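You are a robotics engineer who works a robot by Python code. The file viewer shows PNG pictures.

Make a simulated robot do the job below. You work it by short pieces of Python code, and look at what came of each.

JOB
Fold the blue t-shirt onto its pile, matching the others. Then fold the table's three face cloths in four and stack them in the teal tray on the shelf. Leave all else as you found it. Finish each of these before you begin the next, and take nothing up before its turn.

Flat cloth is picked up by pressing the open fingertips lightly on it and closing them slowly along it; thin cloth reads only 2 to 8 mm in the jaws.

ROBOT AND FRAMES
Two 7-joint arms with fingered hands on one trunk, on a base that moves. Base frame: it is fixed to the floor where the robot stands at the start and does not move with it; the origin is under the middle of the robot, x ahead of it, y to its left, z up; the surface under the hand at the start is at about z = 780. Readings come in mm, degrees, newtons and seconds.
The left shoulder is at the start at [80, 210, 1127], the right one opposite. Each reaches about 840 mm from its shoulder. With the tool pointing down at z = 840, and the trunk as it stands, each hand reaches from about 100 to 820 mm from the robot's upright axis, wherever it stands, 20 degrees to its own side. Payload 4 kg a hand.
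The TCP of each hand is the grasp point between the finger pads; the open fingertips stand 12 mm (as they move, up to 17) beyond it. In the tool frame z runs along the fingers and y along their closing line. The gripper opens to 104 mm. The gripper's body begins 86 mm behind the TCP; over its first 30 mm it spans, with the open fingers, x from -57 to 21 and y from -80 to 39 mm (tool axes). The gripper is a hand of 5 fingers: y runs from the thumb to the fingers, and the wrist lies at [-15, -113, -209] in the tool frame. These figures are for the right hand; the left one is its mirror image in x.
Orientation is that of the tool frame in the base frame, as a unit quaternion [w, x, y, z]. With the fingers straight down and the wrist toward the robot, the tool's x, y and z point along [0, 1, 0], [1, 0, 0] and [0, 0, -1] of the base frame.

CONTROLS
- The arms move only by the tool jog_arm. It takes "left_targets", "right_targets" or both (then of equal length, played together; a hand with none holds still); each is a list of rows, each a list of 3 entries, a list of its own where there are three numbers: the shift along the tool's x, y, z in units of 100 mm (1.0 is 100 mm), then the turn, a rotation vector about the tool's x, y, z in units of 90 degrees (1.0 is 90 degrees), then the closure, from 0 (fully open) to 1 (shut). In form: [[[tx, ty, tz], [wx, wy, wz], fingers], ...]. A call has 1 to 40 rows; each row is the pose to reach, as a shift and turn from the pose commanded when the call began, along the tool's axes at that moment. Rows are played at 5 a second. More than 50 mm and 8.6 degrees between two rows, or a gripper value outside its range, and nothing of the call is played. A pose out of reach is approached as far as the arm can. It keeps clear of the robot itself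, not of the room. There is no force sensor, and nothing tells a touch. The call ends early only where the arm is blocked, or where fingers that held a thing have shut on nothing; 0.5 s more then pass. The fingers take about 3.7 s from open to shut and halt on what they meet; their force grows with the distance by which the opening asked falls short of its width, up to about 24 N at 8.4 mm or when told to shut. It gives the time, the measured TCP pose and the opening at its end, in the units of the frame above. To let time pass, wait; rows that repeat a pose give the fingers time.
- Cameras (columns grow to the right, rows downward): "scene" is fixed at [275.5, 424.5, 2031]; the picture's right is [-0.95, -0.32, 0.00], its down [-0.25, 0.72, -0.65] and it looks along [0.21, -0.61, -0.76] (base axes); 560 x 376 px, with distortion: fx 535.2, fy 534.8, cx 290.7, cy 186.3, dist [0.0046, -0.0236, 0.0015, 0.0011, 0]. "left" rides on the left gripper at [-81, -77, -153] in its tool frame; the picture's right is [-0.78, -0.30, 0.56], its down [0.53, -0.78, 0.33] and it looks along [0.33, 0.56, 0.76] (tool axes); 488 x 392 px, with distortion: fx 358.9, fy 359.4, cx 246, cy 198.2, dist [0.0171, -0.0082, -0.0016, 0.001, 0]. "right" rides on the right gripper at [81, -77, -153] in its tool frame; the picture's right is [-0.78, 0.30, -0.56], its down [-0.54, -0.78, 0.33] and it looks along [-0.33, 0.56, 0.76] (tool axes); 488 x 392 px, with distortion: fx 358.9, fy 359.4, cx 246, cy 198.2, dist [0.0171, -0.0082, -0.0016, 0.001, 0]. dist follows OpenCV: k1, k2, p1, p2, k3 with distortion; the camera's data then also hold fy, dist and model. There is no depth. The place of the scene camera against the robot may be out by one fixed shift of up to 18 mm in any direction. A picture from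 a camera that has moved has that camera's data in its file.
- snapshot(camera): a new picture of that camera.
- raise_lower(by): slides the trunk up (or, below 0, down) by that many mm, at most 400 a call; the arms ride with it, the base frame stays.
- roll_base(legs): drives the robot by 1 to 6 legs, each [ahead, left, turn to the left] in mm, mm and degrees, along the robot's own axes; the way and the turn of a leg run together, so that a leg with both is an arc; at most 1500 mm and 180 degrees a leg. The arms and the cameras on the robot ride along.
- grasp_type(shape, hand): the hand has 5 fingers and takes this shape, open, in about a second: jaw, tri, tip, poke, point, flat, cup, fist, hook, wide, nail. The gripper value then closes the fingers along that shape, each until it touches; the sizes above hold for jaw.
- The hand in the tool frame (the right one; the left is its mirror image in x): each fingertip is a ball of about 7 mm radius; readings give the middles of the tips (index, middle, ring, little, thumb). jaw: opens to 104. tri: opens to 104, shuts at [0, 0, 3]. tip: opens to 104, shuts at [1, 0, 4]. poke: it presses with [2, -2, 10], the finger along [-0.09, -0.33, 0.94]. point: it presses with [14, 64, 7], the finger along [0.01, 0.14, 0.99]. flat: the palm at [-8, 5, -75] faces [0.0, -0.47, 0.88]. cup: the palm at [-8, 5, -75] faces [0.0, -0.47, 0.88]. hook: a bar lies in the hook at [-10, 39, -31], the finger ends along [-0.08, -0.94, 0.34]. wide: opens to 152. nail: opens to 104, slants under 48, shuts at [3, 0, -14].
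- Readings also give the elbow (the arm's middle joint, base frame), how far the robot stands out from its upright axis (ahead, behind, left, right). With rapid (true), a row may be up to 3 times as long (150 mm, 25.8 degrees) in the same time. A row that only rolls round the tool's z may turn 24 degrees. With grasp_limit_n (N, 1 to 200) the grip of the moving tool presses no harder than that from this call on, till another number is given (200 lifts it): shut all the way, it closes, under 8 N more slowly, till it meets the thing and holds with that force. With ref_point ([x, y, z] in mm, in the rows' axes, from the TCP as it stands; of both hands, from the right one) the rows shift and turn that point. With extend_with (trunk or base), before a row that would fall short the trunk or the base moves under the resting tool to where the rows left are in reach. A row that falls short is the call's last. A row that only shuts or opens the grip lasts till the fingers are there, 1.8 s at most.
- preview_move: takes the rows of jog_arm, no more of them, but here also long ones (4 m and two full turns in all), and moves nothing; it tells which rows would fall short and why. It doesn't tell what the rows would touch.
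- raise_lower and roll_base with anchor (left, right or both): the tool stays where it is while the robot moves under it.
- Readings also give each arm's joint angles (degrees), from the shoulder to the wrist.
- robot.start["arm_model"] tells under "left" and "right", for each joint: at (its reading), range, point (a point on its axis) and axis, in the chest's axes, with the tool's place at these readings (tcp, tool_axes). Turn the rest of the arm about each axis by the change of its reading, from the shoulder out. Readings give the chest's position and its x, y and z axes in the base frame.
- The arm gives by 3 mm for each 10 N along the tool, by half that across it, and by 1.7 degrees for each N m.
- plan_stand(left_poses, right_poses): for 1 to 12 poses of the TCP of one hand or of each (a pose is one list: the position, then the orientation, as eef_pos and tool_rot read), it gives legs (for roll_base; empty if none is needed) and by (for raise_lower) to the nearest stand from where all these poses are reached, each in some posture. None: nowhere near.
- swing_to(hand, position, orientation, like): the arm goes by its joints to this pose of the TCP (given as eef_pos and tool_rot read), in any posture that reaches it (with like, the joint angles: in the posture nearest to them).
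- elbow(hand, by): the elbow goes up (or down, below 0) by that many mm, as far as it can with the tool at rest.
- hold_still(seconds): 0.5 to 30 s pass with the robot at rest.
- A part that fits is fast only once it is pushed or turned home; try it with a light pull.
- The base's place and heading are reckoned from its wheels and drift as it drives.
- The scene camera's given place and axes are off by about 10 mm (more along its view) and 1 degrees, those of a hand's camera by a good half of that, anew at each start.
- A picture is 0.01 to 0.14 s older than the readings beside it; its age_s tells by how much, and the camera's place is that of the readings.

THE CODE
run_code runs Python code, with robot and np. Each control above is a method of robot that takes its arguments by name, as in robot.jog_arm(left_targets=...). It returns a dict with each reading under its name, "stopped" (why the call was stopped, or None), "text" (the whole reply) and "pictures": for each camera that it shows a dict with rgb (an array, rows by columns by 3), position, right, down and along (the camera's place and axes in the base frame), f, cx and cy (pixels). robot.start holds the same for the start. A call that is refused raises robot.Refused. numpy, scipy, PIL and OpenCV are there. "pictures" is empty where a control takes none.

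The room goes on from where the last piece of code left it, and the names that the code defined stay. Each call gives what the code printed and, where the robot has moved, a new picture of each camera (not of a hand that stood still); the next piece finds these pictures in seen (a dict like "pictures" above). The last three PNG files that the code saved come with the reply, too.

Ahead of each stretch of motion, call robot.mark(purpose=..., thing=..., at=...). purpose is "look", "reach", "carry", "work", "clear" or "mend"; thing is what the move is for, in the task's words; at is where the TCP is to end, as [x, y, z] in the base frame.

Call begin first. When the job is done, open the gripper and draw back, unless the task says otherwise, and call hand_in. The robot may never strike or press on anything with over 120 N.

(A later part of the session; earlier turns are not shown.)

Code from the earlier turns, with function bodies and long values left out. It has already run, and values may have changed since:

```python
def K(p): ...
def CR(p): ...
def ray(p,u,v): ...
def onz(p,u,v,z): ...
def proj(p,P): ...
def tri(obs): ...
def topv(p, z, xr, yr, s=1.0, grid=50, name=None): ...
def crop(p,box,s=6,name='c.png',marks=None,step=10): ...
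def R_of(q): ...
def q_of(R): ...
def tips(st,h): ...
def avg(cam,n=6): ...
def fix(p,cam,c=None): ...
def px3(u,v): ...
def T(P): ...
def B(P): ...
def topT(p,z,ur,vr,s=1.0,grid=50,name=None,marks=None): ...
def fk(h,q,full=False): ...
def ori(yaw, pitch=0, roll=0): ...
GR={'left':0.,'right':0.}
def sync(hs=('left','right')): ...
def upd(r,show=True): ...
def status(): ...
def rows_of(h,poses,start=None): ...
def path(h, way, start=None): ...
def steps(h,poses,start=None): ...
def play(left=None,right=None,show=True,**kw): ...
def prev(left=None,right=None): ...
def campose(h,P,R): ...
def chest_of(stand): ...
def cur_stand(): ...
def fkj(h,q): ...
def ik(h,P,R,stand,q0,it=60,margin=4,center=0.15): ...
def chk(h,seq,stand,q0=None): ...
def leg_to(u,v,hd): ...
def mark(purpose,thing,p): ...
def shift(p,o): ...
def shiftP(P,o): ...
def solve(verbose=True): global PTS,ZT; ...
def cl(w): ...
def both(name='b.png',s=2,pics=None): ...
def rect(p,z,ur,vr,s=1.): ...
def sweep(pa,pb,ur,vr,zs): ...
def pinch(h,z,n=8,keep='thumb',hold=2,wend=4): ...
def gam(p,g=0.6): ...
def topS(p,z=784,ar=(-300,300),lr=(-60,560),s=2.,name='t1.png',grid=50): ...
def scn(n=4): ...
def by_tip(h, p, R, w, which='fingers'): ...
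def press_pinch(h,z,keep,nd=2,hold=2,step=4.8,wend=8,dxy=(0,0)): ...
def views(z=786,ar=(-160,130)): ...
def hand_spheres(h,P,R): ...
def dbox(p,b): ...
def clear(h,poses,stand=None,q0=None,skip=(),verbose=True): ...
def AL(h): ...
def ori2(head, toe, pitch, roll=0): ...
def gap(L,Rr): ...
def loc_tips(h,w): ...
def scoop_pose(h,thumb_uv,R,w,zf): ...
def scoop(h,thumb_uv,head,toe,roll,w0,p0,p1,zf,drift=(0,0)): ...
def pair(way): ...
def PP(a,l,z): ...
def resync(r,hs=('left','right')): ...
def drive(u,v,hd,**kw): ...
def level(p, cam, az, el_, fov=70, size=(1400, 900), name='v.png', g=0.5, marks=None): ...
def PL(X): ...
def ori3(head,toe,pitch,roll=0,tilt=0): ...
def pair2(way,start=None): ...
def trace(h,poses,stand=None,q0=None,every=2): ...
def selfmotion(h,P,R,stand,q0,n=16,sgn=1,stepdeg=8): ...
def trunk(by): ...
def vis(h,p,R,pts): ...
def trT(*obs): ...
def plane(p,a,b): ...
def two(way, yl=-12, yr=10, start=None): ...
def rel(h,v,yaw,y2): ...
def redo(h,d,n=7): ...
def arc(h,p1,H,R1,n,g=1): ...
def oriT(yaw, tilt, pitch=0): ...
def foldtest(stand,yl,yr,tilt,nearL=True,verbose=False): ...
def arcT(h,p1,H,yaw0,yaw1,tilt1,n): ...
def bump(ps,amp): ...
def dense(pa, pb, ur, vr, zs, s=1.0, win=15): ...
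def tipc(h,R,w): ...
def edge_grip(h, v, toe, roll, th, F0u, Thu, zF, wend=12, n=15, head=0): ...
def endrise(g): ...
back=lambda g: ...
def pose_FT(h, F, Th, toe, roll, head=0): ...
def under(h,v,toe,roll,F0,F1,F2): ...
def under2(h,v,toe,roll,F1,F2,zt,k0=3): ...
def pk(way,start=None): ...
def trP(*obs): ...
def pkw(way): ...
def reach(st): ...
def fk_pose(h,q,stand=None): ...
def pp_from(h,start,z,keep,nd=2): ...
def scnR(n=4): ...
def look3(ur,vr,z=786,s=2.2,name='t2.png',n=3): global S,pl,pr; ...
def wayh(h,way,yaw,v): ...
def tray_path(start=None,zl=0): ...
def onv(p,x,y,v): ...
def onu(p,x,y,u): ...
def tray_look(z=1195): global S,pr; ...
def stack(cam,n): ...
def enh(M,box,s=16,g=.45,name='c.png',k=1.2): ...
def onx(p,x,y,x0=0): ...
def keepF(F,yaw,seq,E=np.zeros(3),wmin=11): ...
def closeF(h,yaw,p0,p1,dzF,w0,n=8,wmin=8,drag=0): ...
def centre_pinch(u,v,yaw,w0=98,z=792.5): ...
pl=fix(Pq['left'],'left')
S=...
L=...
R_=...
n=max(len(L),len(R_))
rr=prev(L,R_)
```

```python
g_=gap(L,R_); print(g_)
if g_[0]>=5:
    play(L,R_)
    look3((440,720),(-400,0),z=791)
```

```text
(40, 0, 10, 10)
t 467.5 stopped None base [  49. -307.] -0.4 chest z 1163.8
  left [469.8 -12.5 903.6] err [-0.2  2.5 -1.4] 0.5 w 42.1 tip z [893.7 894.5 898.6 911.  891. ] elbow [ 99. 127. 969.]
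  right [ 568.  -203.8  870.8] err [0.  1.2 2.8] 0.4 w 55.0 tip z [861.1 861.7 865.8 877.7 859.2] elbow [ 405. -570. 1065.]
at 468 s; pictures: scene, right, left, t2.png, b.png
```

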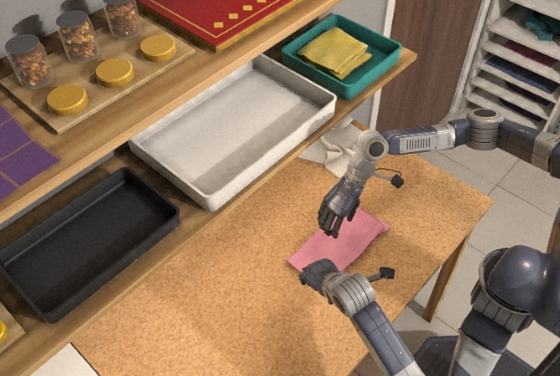

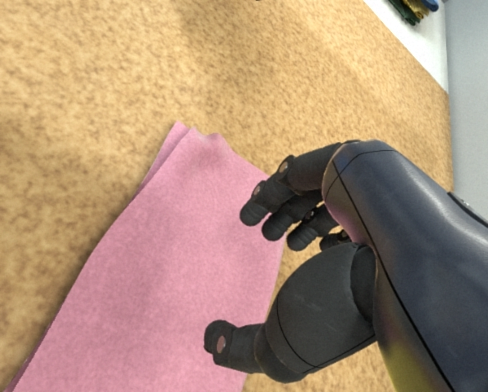

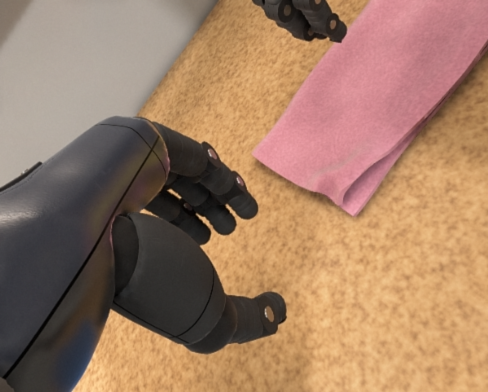

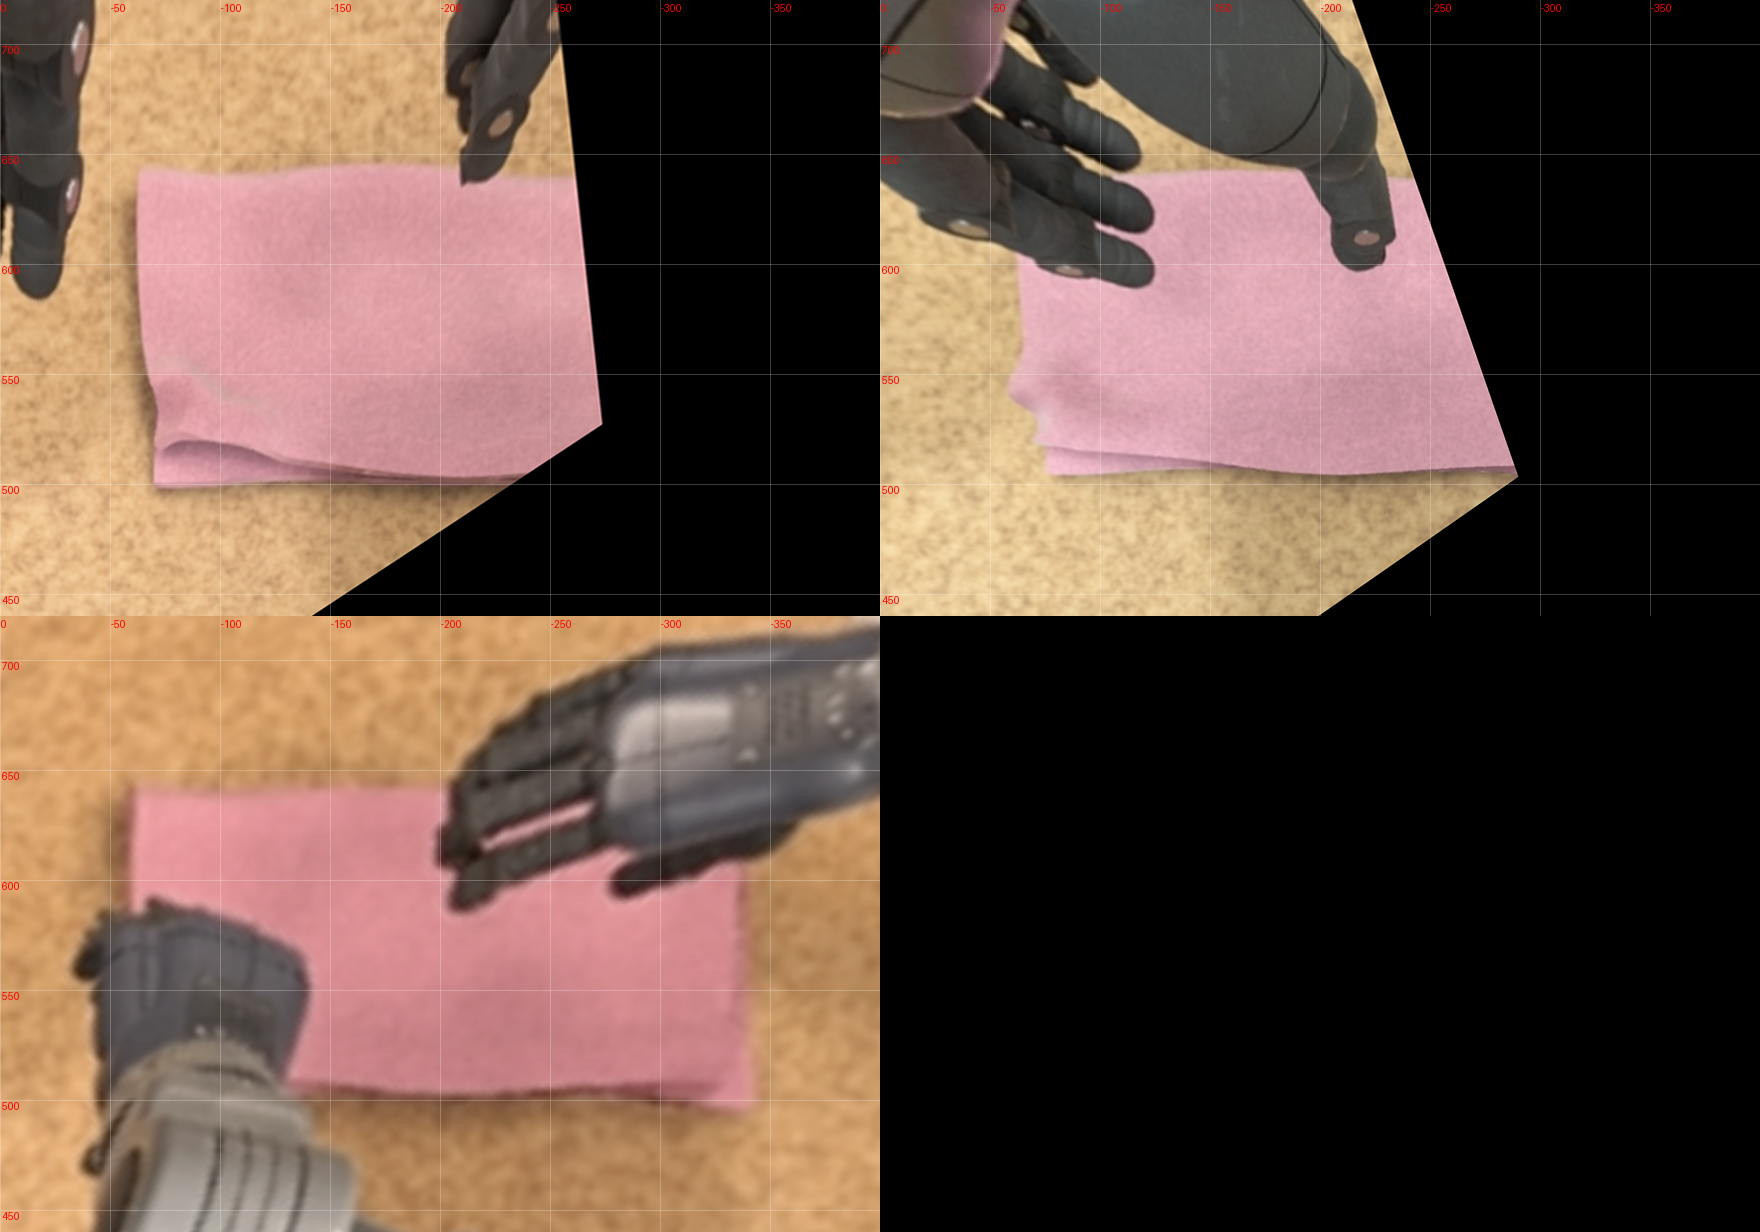

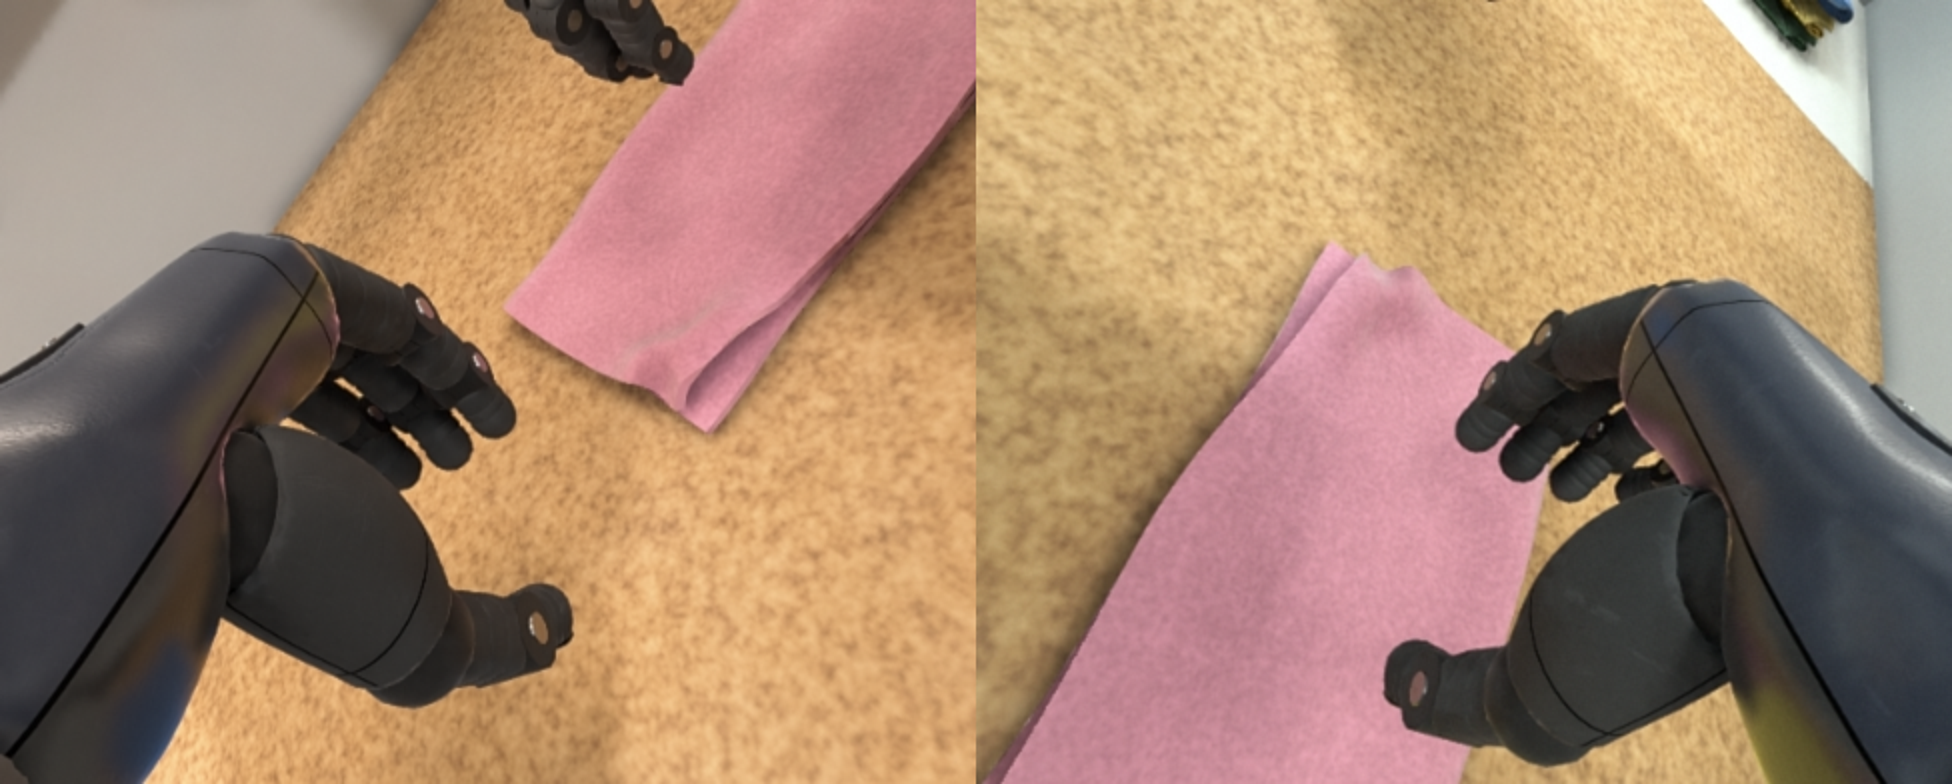

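```python
mark('reach','pink face cloth',[570,-202,792.5])
GRsave=GR['right']
p=centre_pinch(570,-202,91,w0=60,z=792.5)
print(steps('right',p))
play(right=p)
mark('work','pink face cloth',[570,-202,840])
p=path('right',[(5,[570,-202,840],ori(91,3),1)])
play(right=p)
look3((440,720),(-400,0),z=791)
```

```text
(np.float64(24.9), np.float64(0.4))
t 472.0 stopped None base [  49. -307.] -0.3 chest z 1163.4
  left [469.6 -12.6 903.7] err [-0.4  2.4 -1.3] 0.5 w 42.1 tip z [893.8 894.6 898.7 911.1 891.1] elbow [ 98. 128. 969.]
  right [ 570.7 -200.3  797.1] err [0.7 1.7 4.6] 0.9 w 10.7 tip z [786.2 787.5 791.5 804.2 788.1] elbow [ 393. -558. 1031.]
t 473.4 stopped None base [  49. -307.] -0.4 chest z 1163.0
  left [469.8 -12.6 903.7] err [-0.2  2.4 -1.3] 0.5 w 42.1 tip z [893.8 894.6 898.7 911.1 891.1] elbow [ 98. 128. 969.]
  right [ 570.6 -200.7  842.7] err [0.6 1.3 2.7] 0.6 w 7.2 tip z [831.8 832.7 835.3 848.4 834.4] elbow [ 401. -567. 1053.]
at 473 s; pictures: scene, right, t2.png, b.png
```

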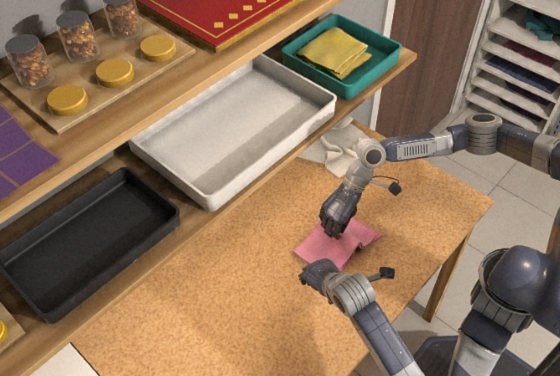

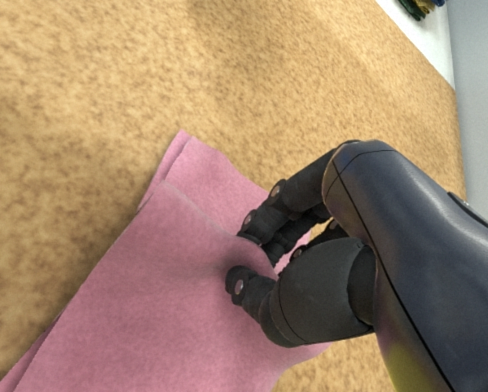

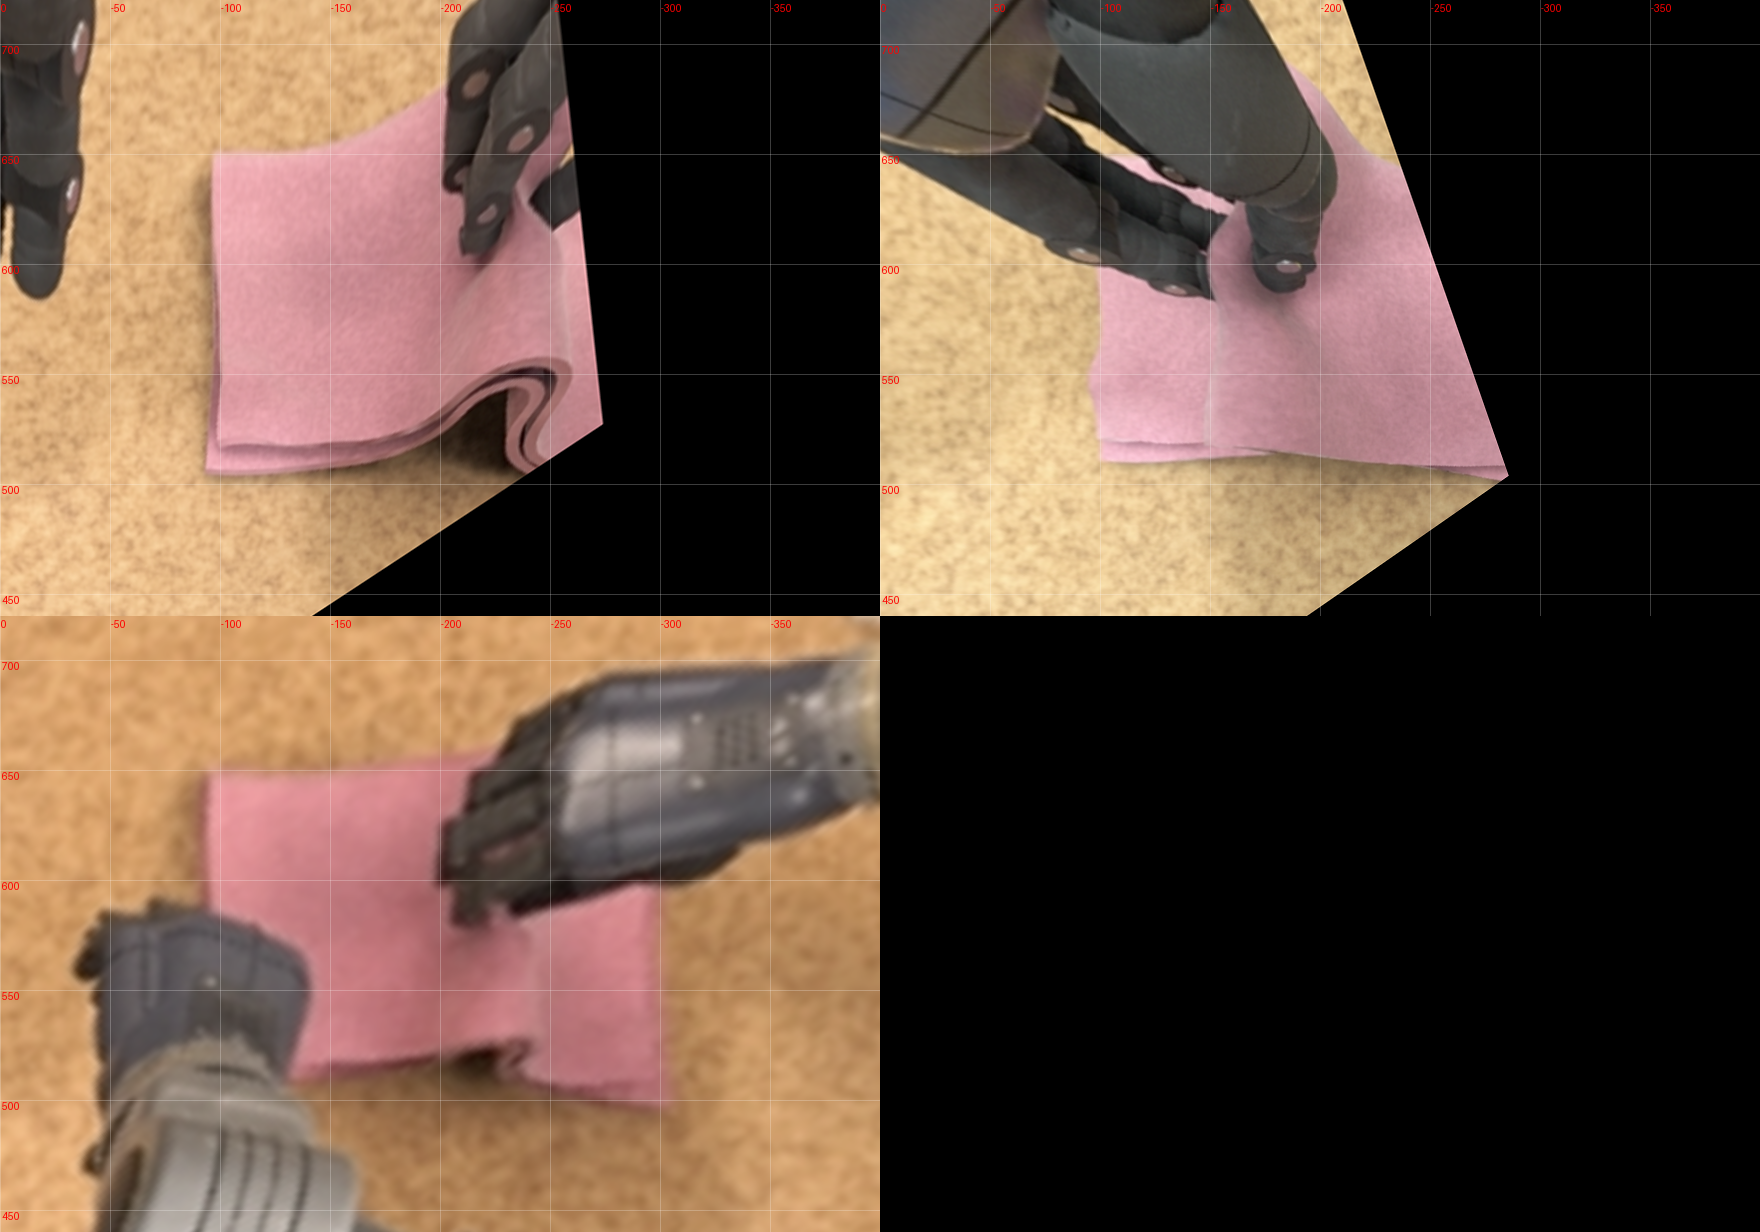

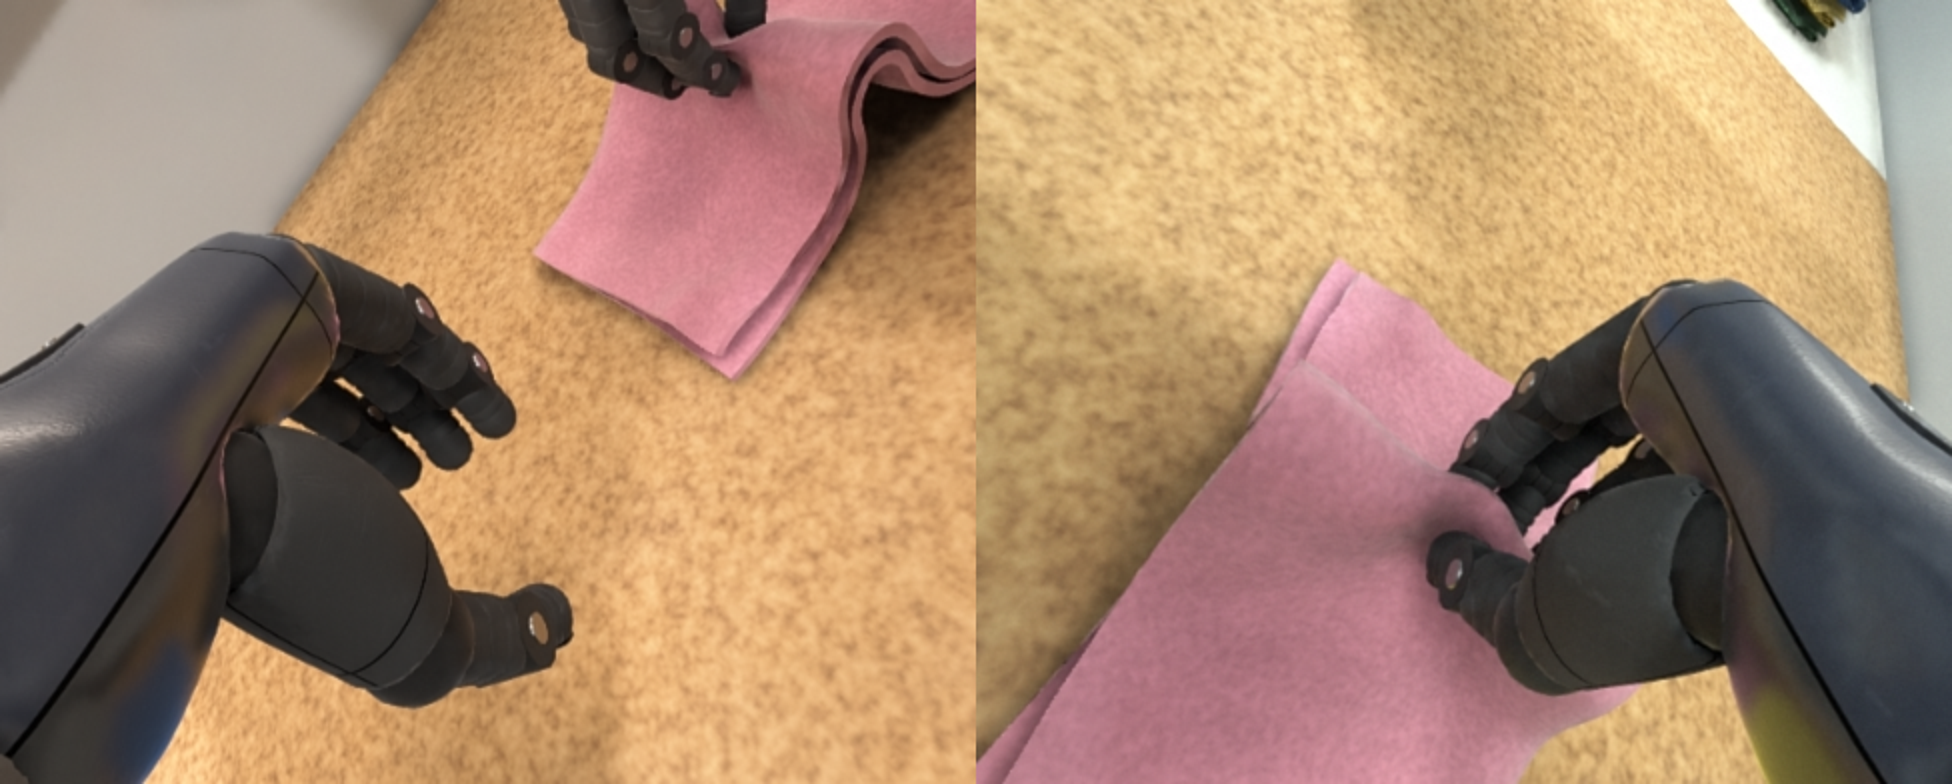

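```python
mark('reach','pink face cloth',[571,-200.5,793])
p=path('right',[(2,[570,-201.5,827],ori(91,2),1),(5,[571,-201,825],ori(91,1),cl(60)),(1,[571,-201,823],ori(91,1),cl(62)),(4,[571,-200.5,793],ori(91,0.7),cl(58))])
play(right=p)
look3((440,720),(-400,0),z=791)
```

```text
t 476.1 stopped None base [  49. -307.] -0.4 chest z 1163.1
  left [469.3 -12.5 903.9] err [-0.7  2.5 -1.1] 0.5 w 42.1 tip z [894.  894.8 898.9 911.3 891.3] elbow [ 98. 128. 969.]
  right [ 571.5 -198.6  797.3] err [0.5 1.9 4.3] 0.5 w 58.2 tip z [785.8 786.6 790.9 803.2 787.1] elbow [ 397. -549. 1037.]
at 476 s; pictures: scene, right, t2.png, b.png
```

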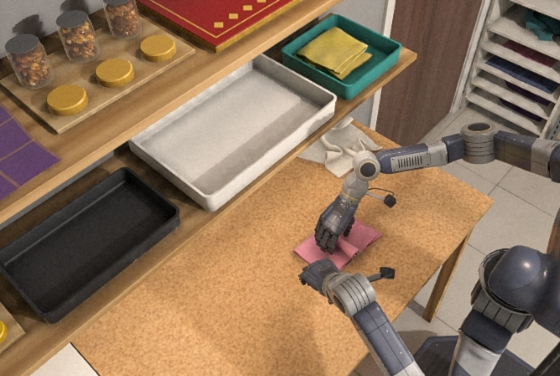

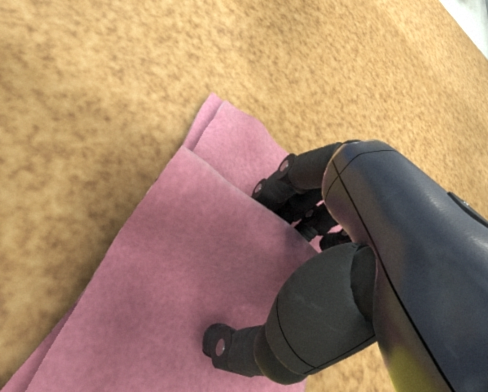

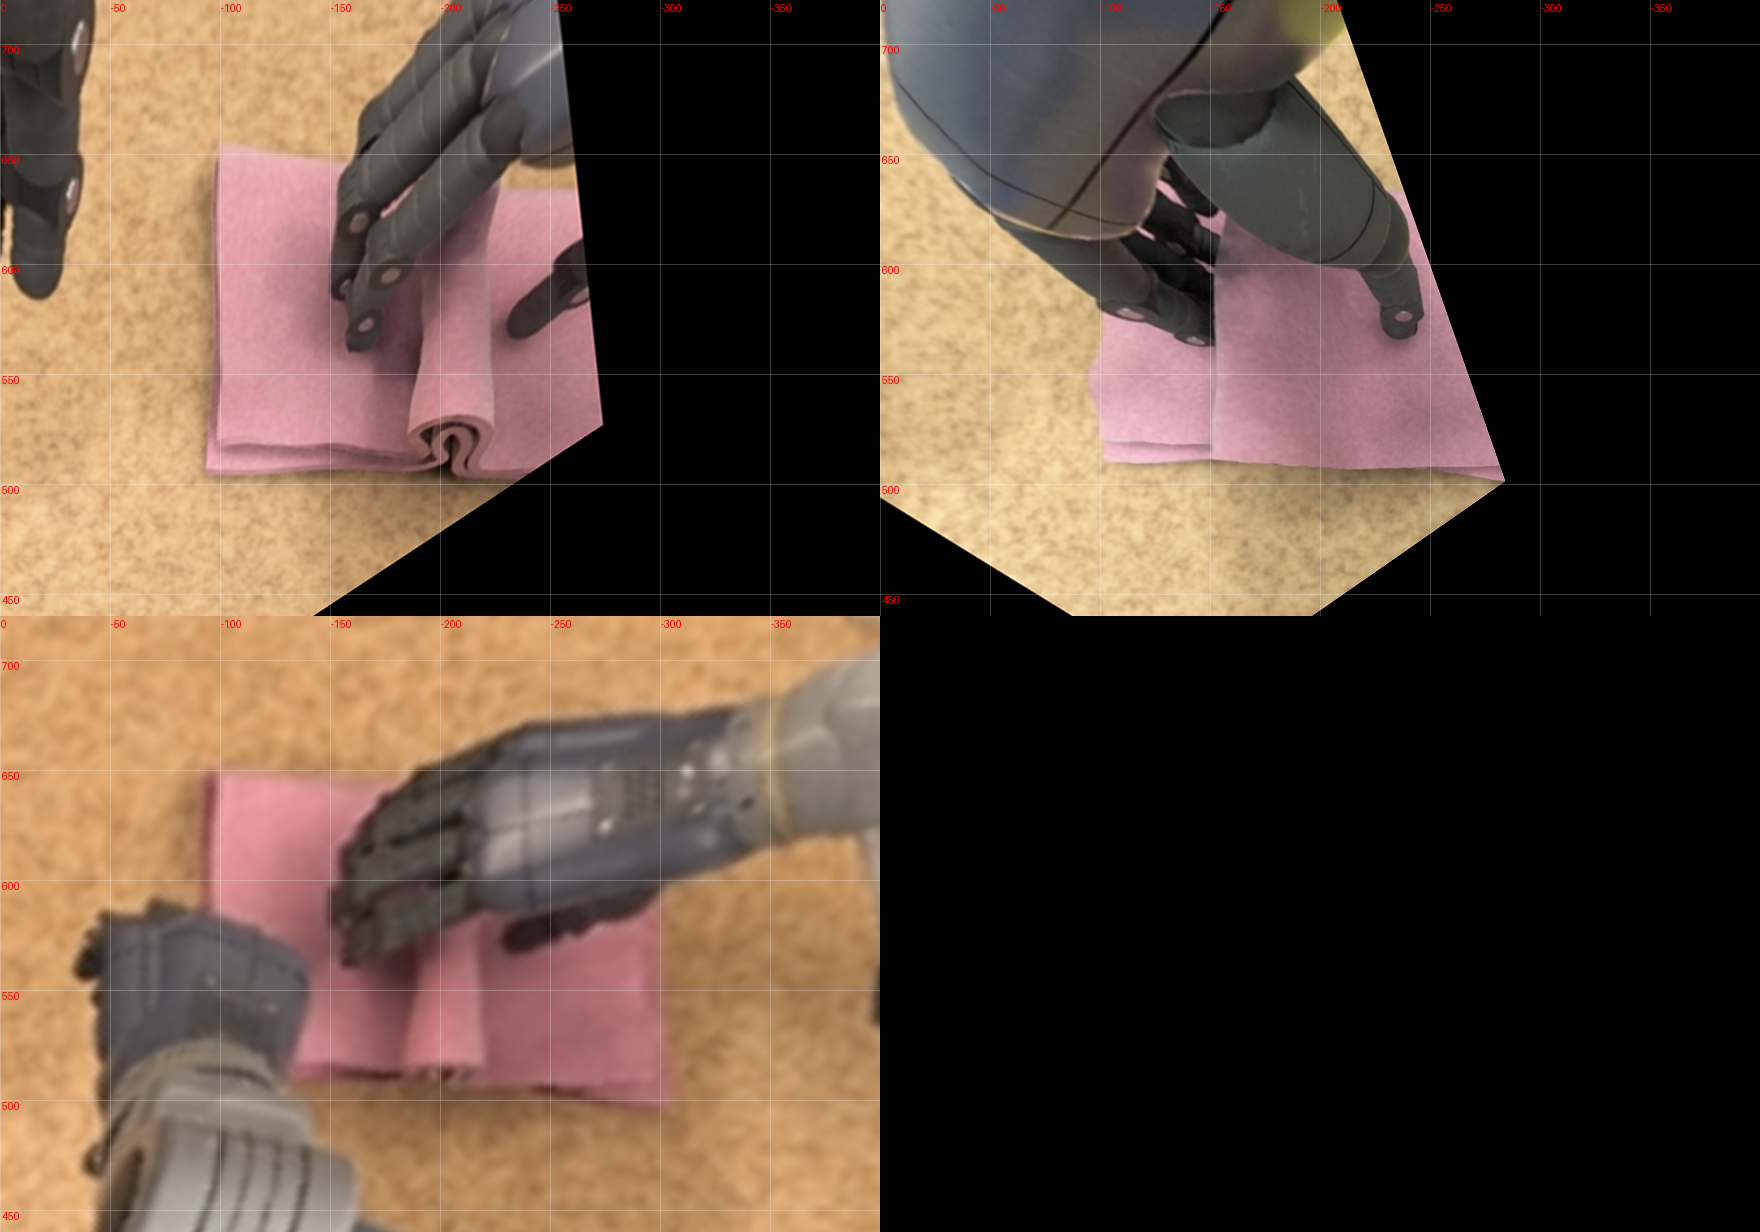

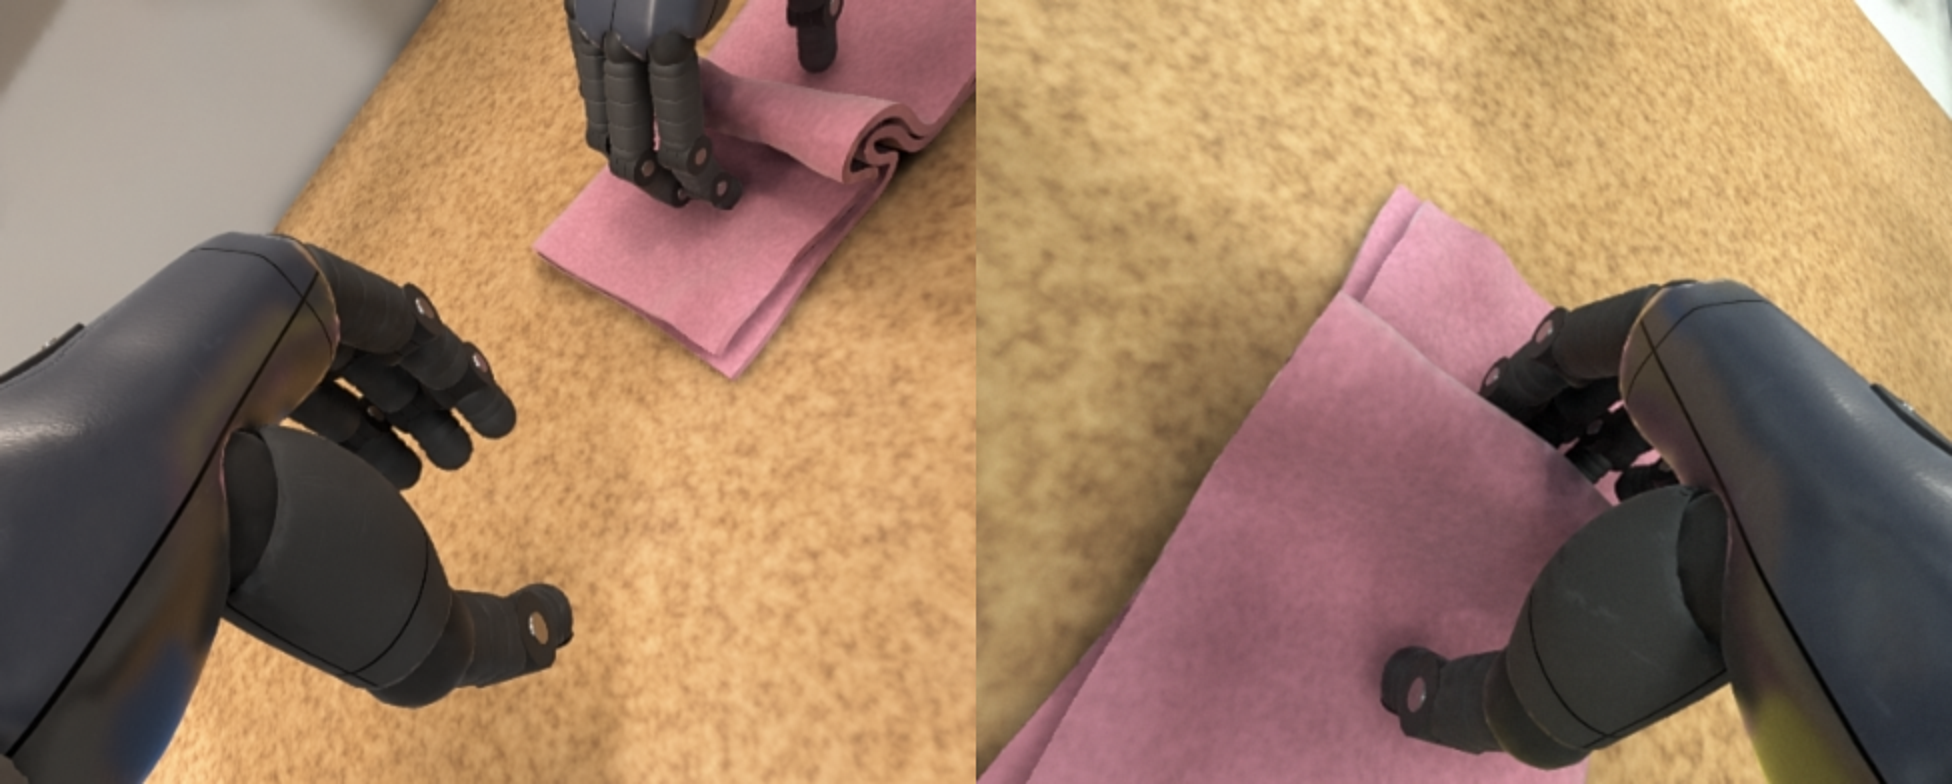

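```python
mark('work','pink face cloth',[571,-200.5,915])
w0=58; m=int(w0//4.9)
c=[(B([571,-200.5,793]),ori(91,0.7+2.3*i/m),cl(w0*(1-i/m))) for i in range(1,m+1)]
c=c+[c[-1]]*2
play(right=c)
p=path('right',[(8,[566,-203,915],ori(91,4),1)])
play(right=p)
look3((440,720),(-400,0),z=791)
```

```text
t 479.2 stopped None base [  49. -307.] -0.3 chest z 1163.0
  left [469.7 -12.3 903.6] err [-0.3  2.7 -1.4] 0.5 w 42.1 tip z [893.7 894.5 898.6 911.  891. ] elbow [ 99. 129. 969.]
  right [ 571.4 -198.4  796.6] err [0.4 2.1 3.6] 0.5 w 12.2 tip z [786.3 787.8 788.7 802.4 788.5] elbow [ 393. -555. 1029.]
t 481.3 stopped None base [  49. -307.] -0.4 chest z 1163.1
  left [469.8 -12.6 903.6] err [-0.2  2.4 -1.4] 0.5 w 42.1 tip z [893.7 894.5 898.6 911.  891. ] elbow [ 98. 128. 969.]
  right [ 565.6 -201.6  917.7] err [-0.4  1.4  2.7] 0.6 w 10.0 tip z [906.9 908.1 911.4 924.  909.4] elbow [ 410. -578. 1085.]
at 481 s; pictures: scene, right, t2.png, b.png
```

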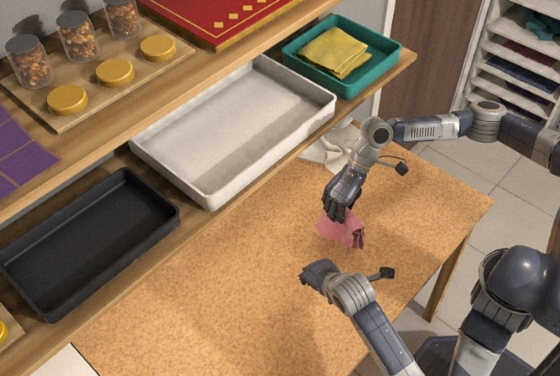

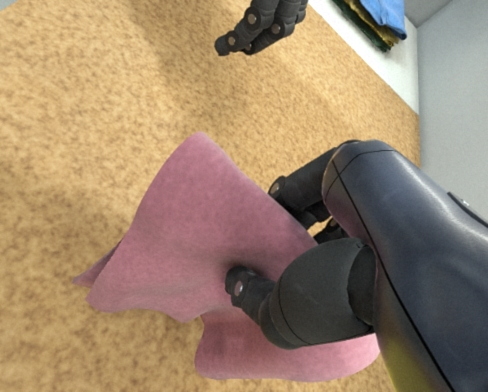

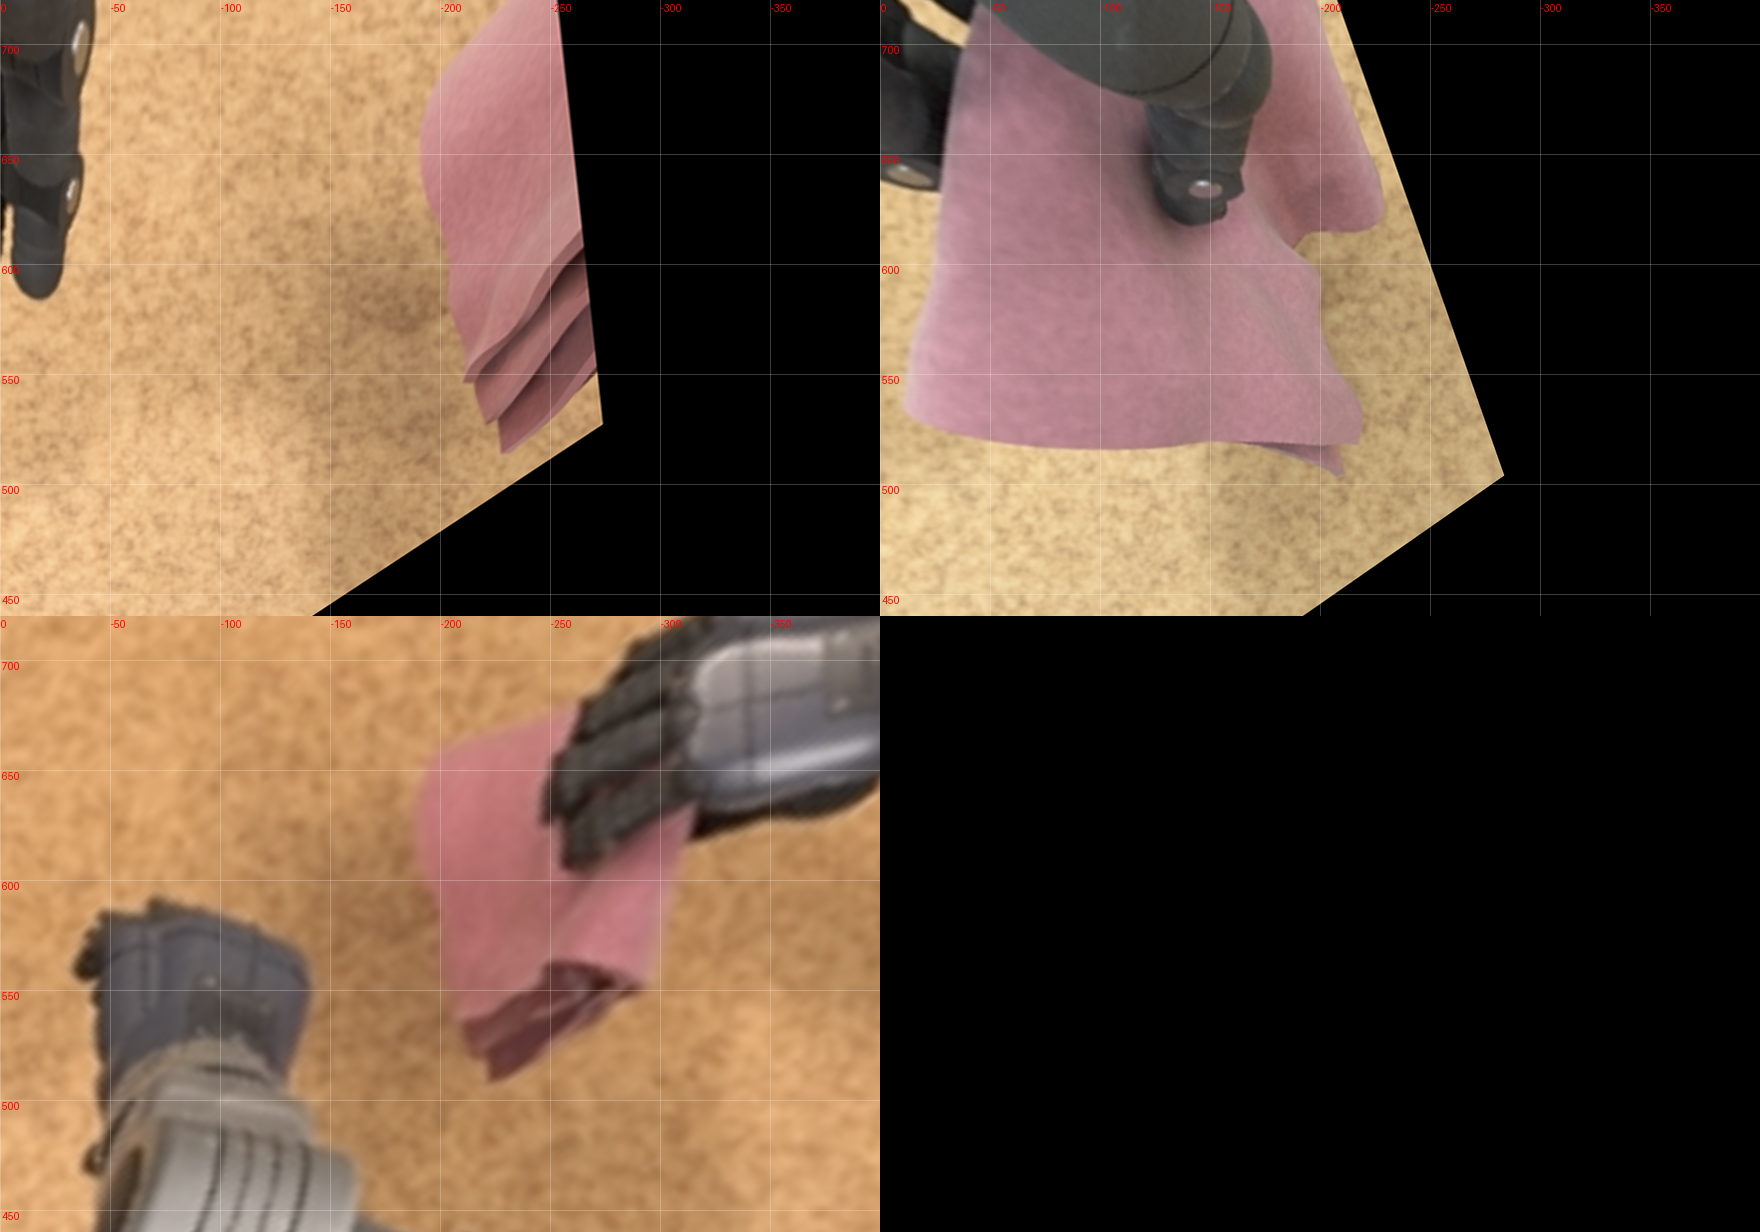

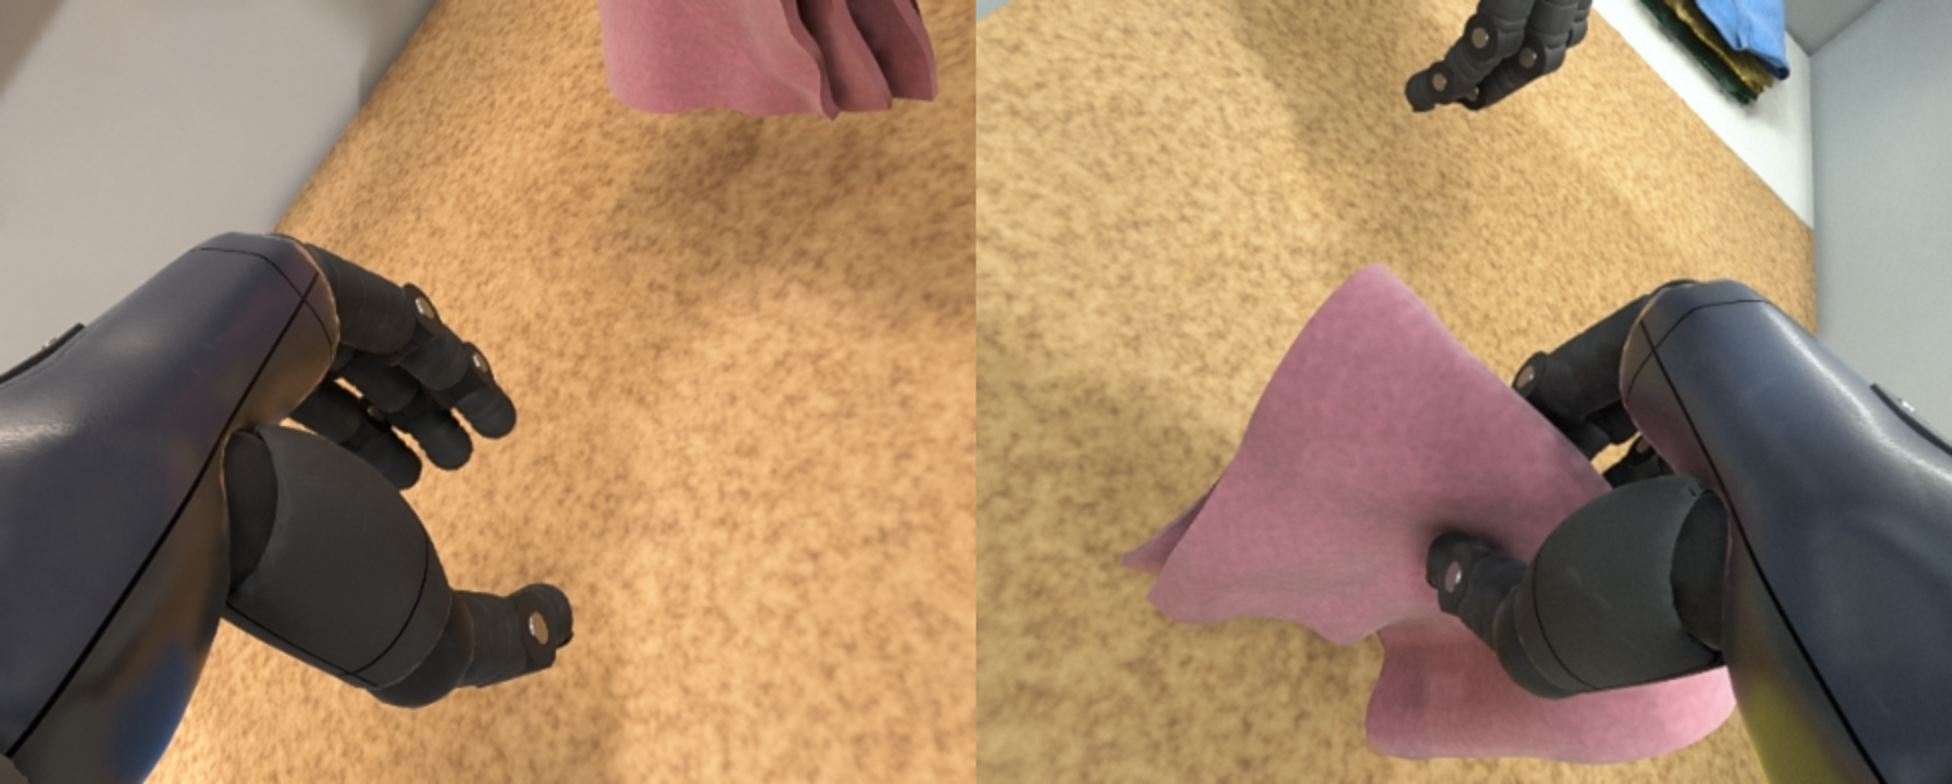

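```python
crop(gam(S,.8),(300,180,390,270),12,'c.png')
crop(gam(pl,.8),(290,0,488,90),7,'d.png')
crop(gam(S,.5),(280,10,400,100),10,'e.png')
```

```text
at 481 s; pictures: c.png, d.png, e.png
```

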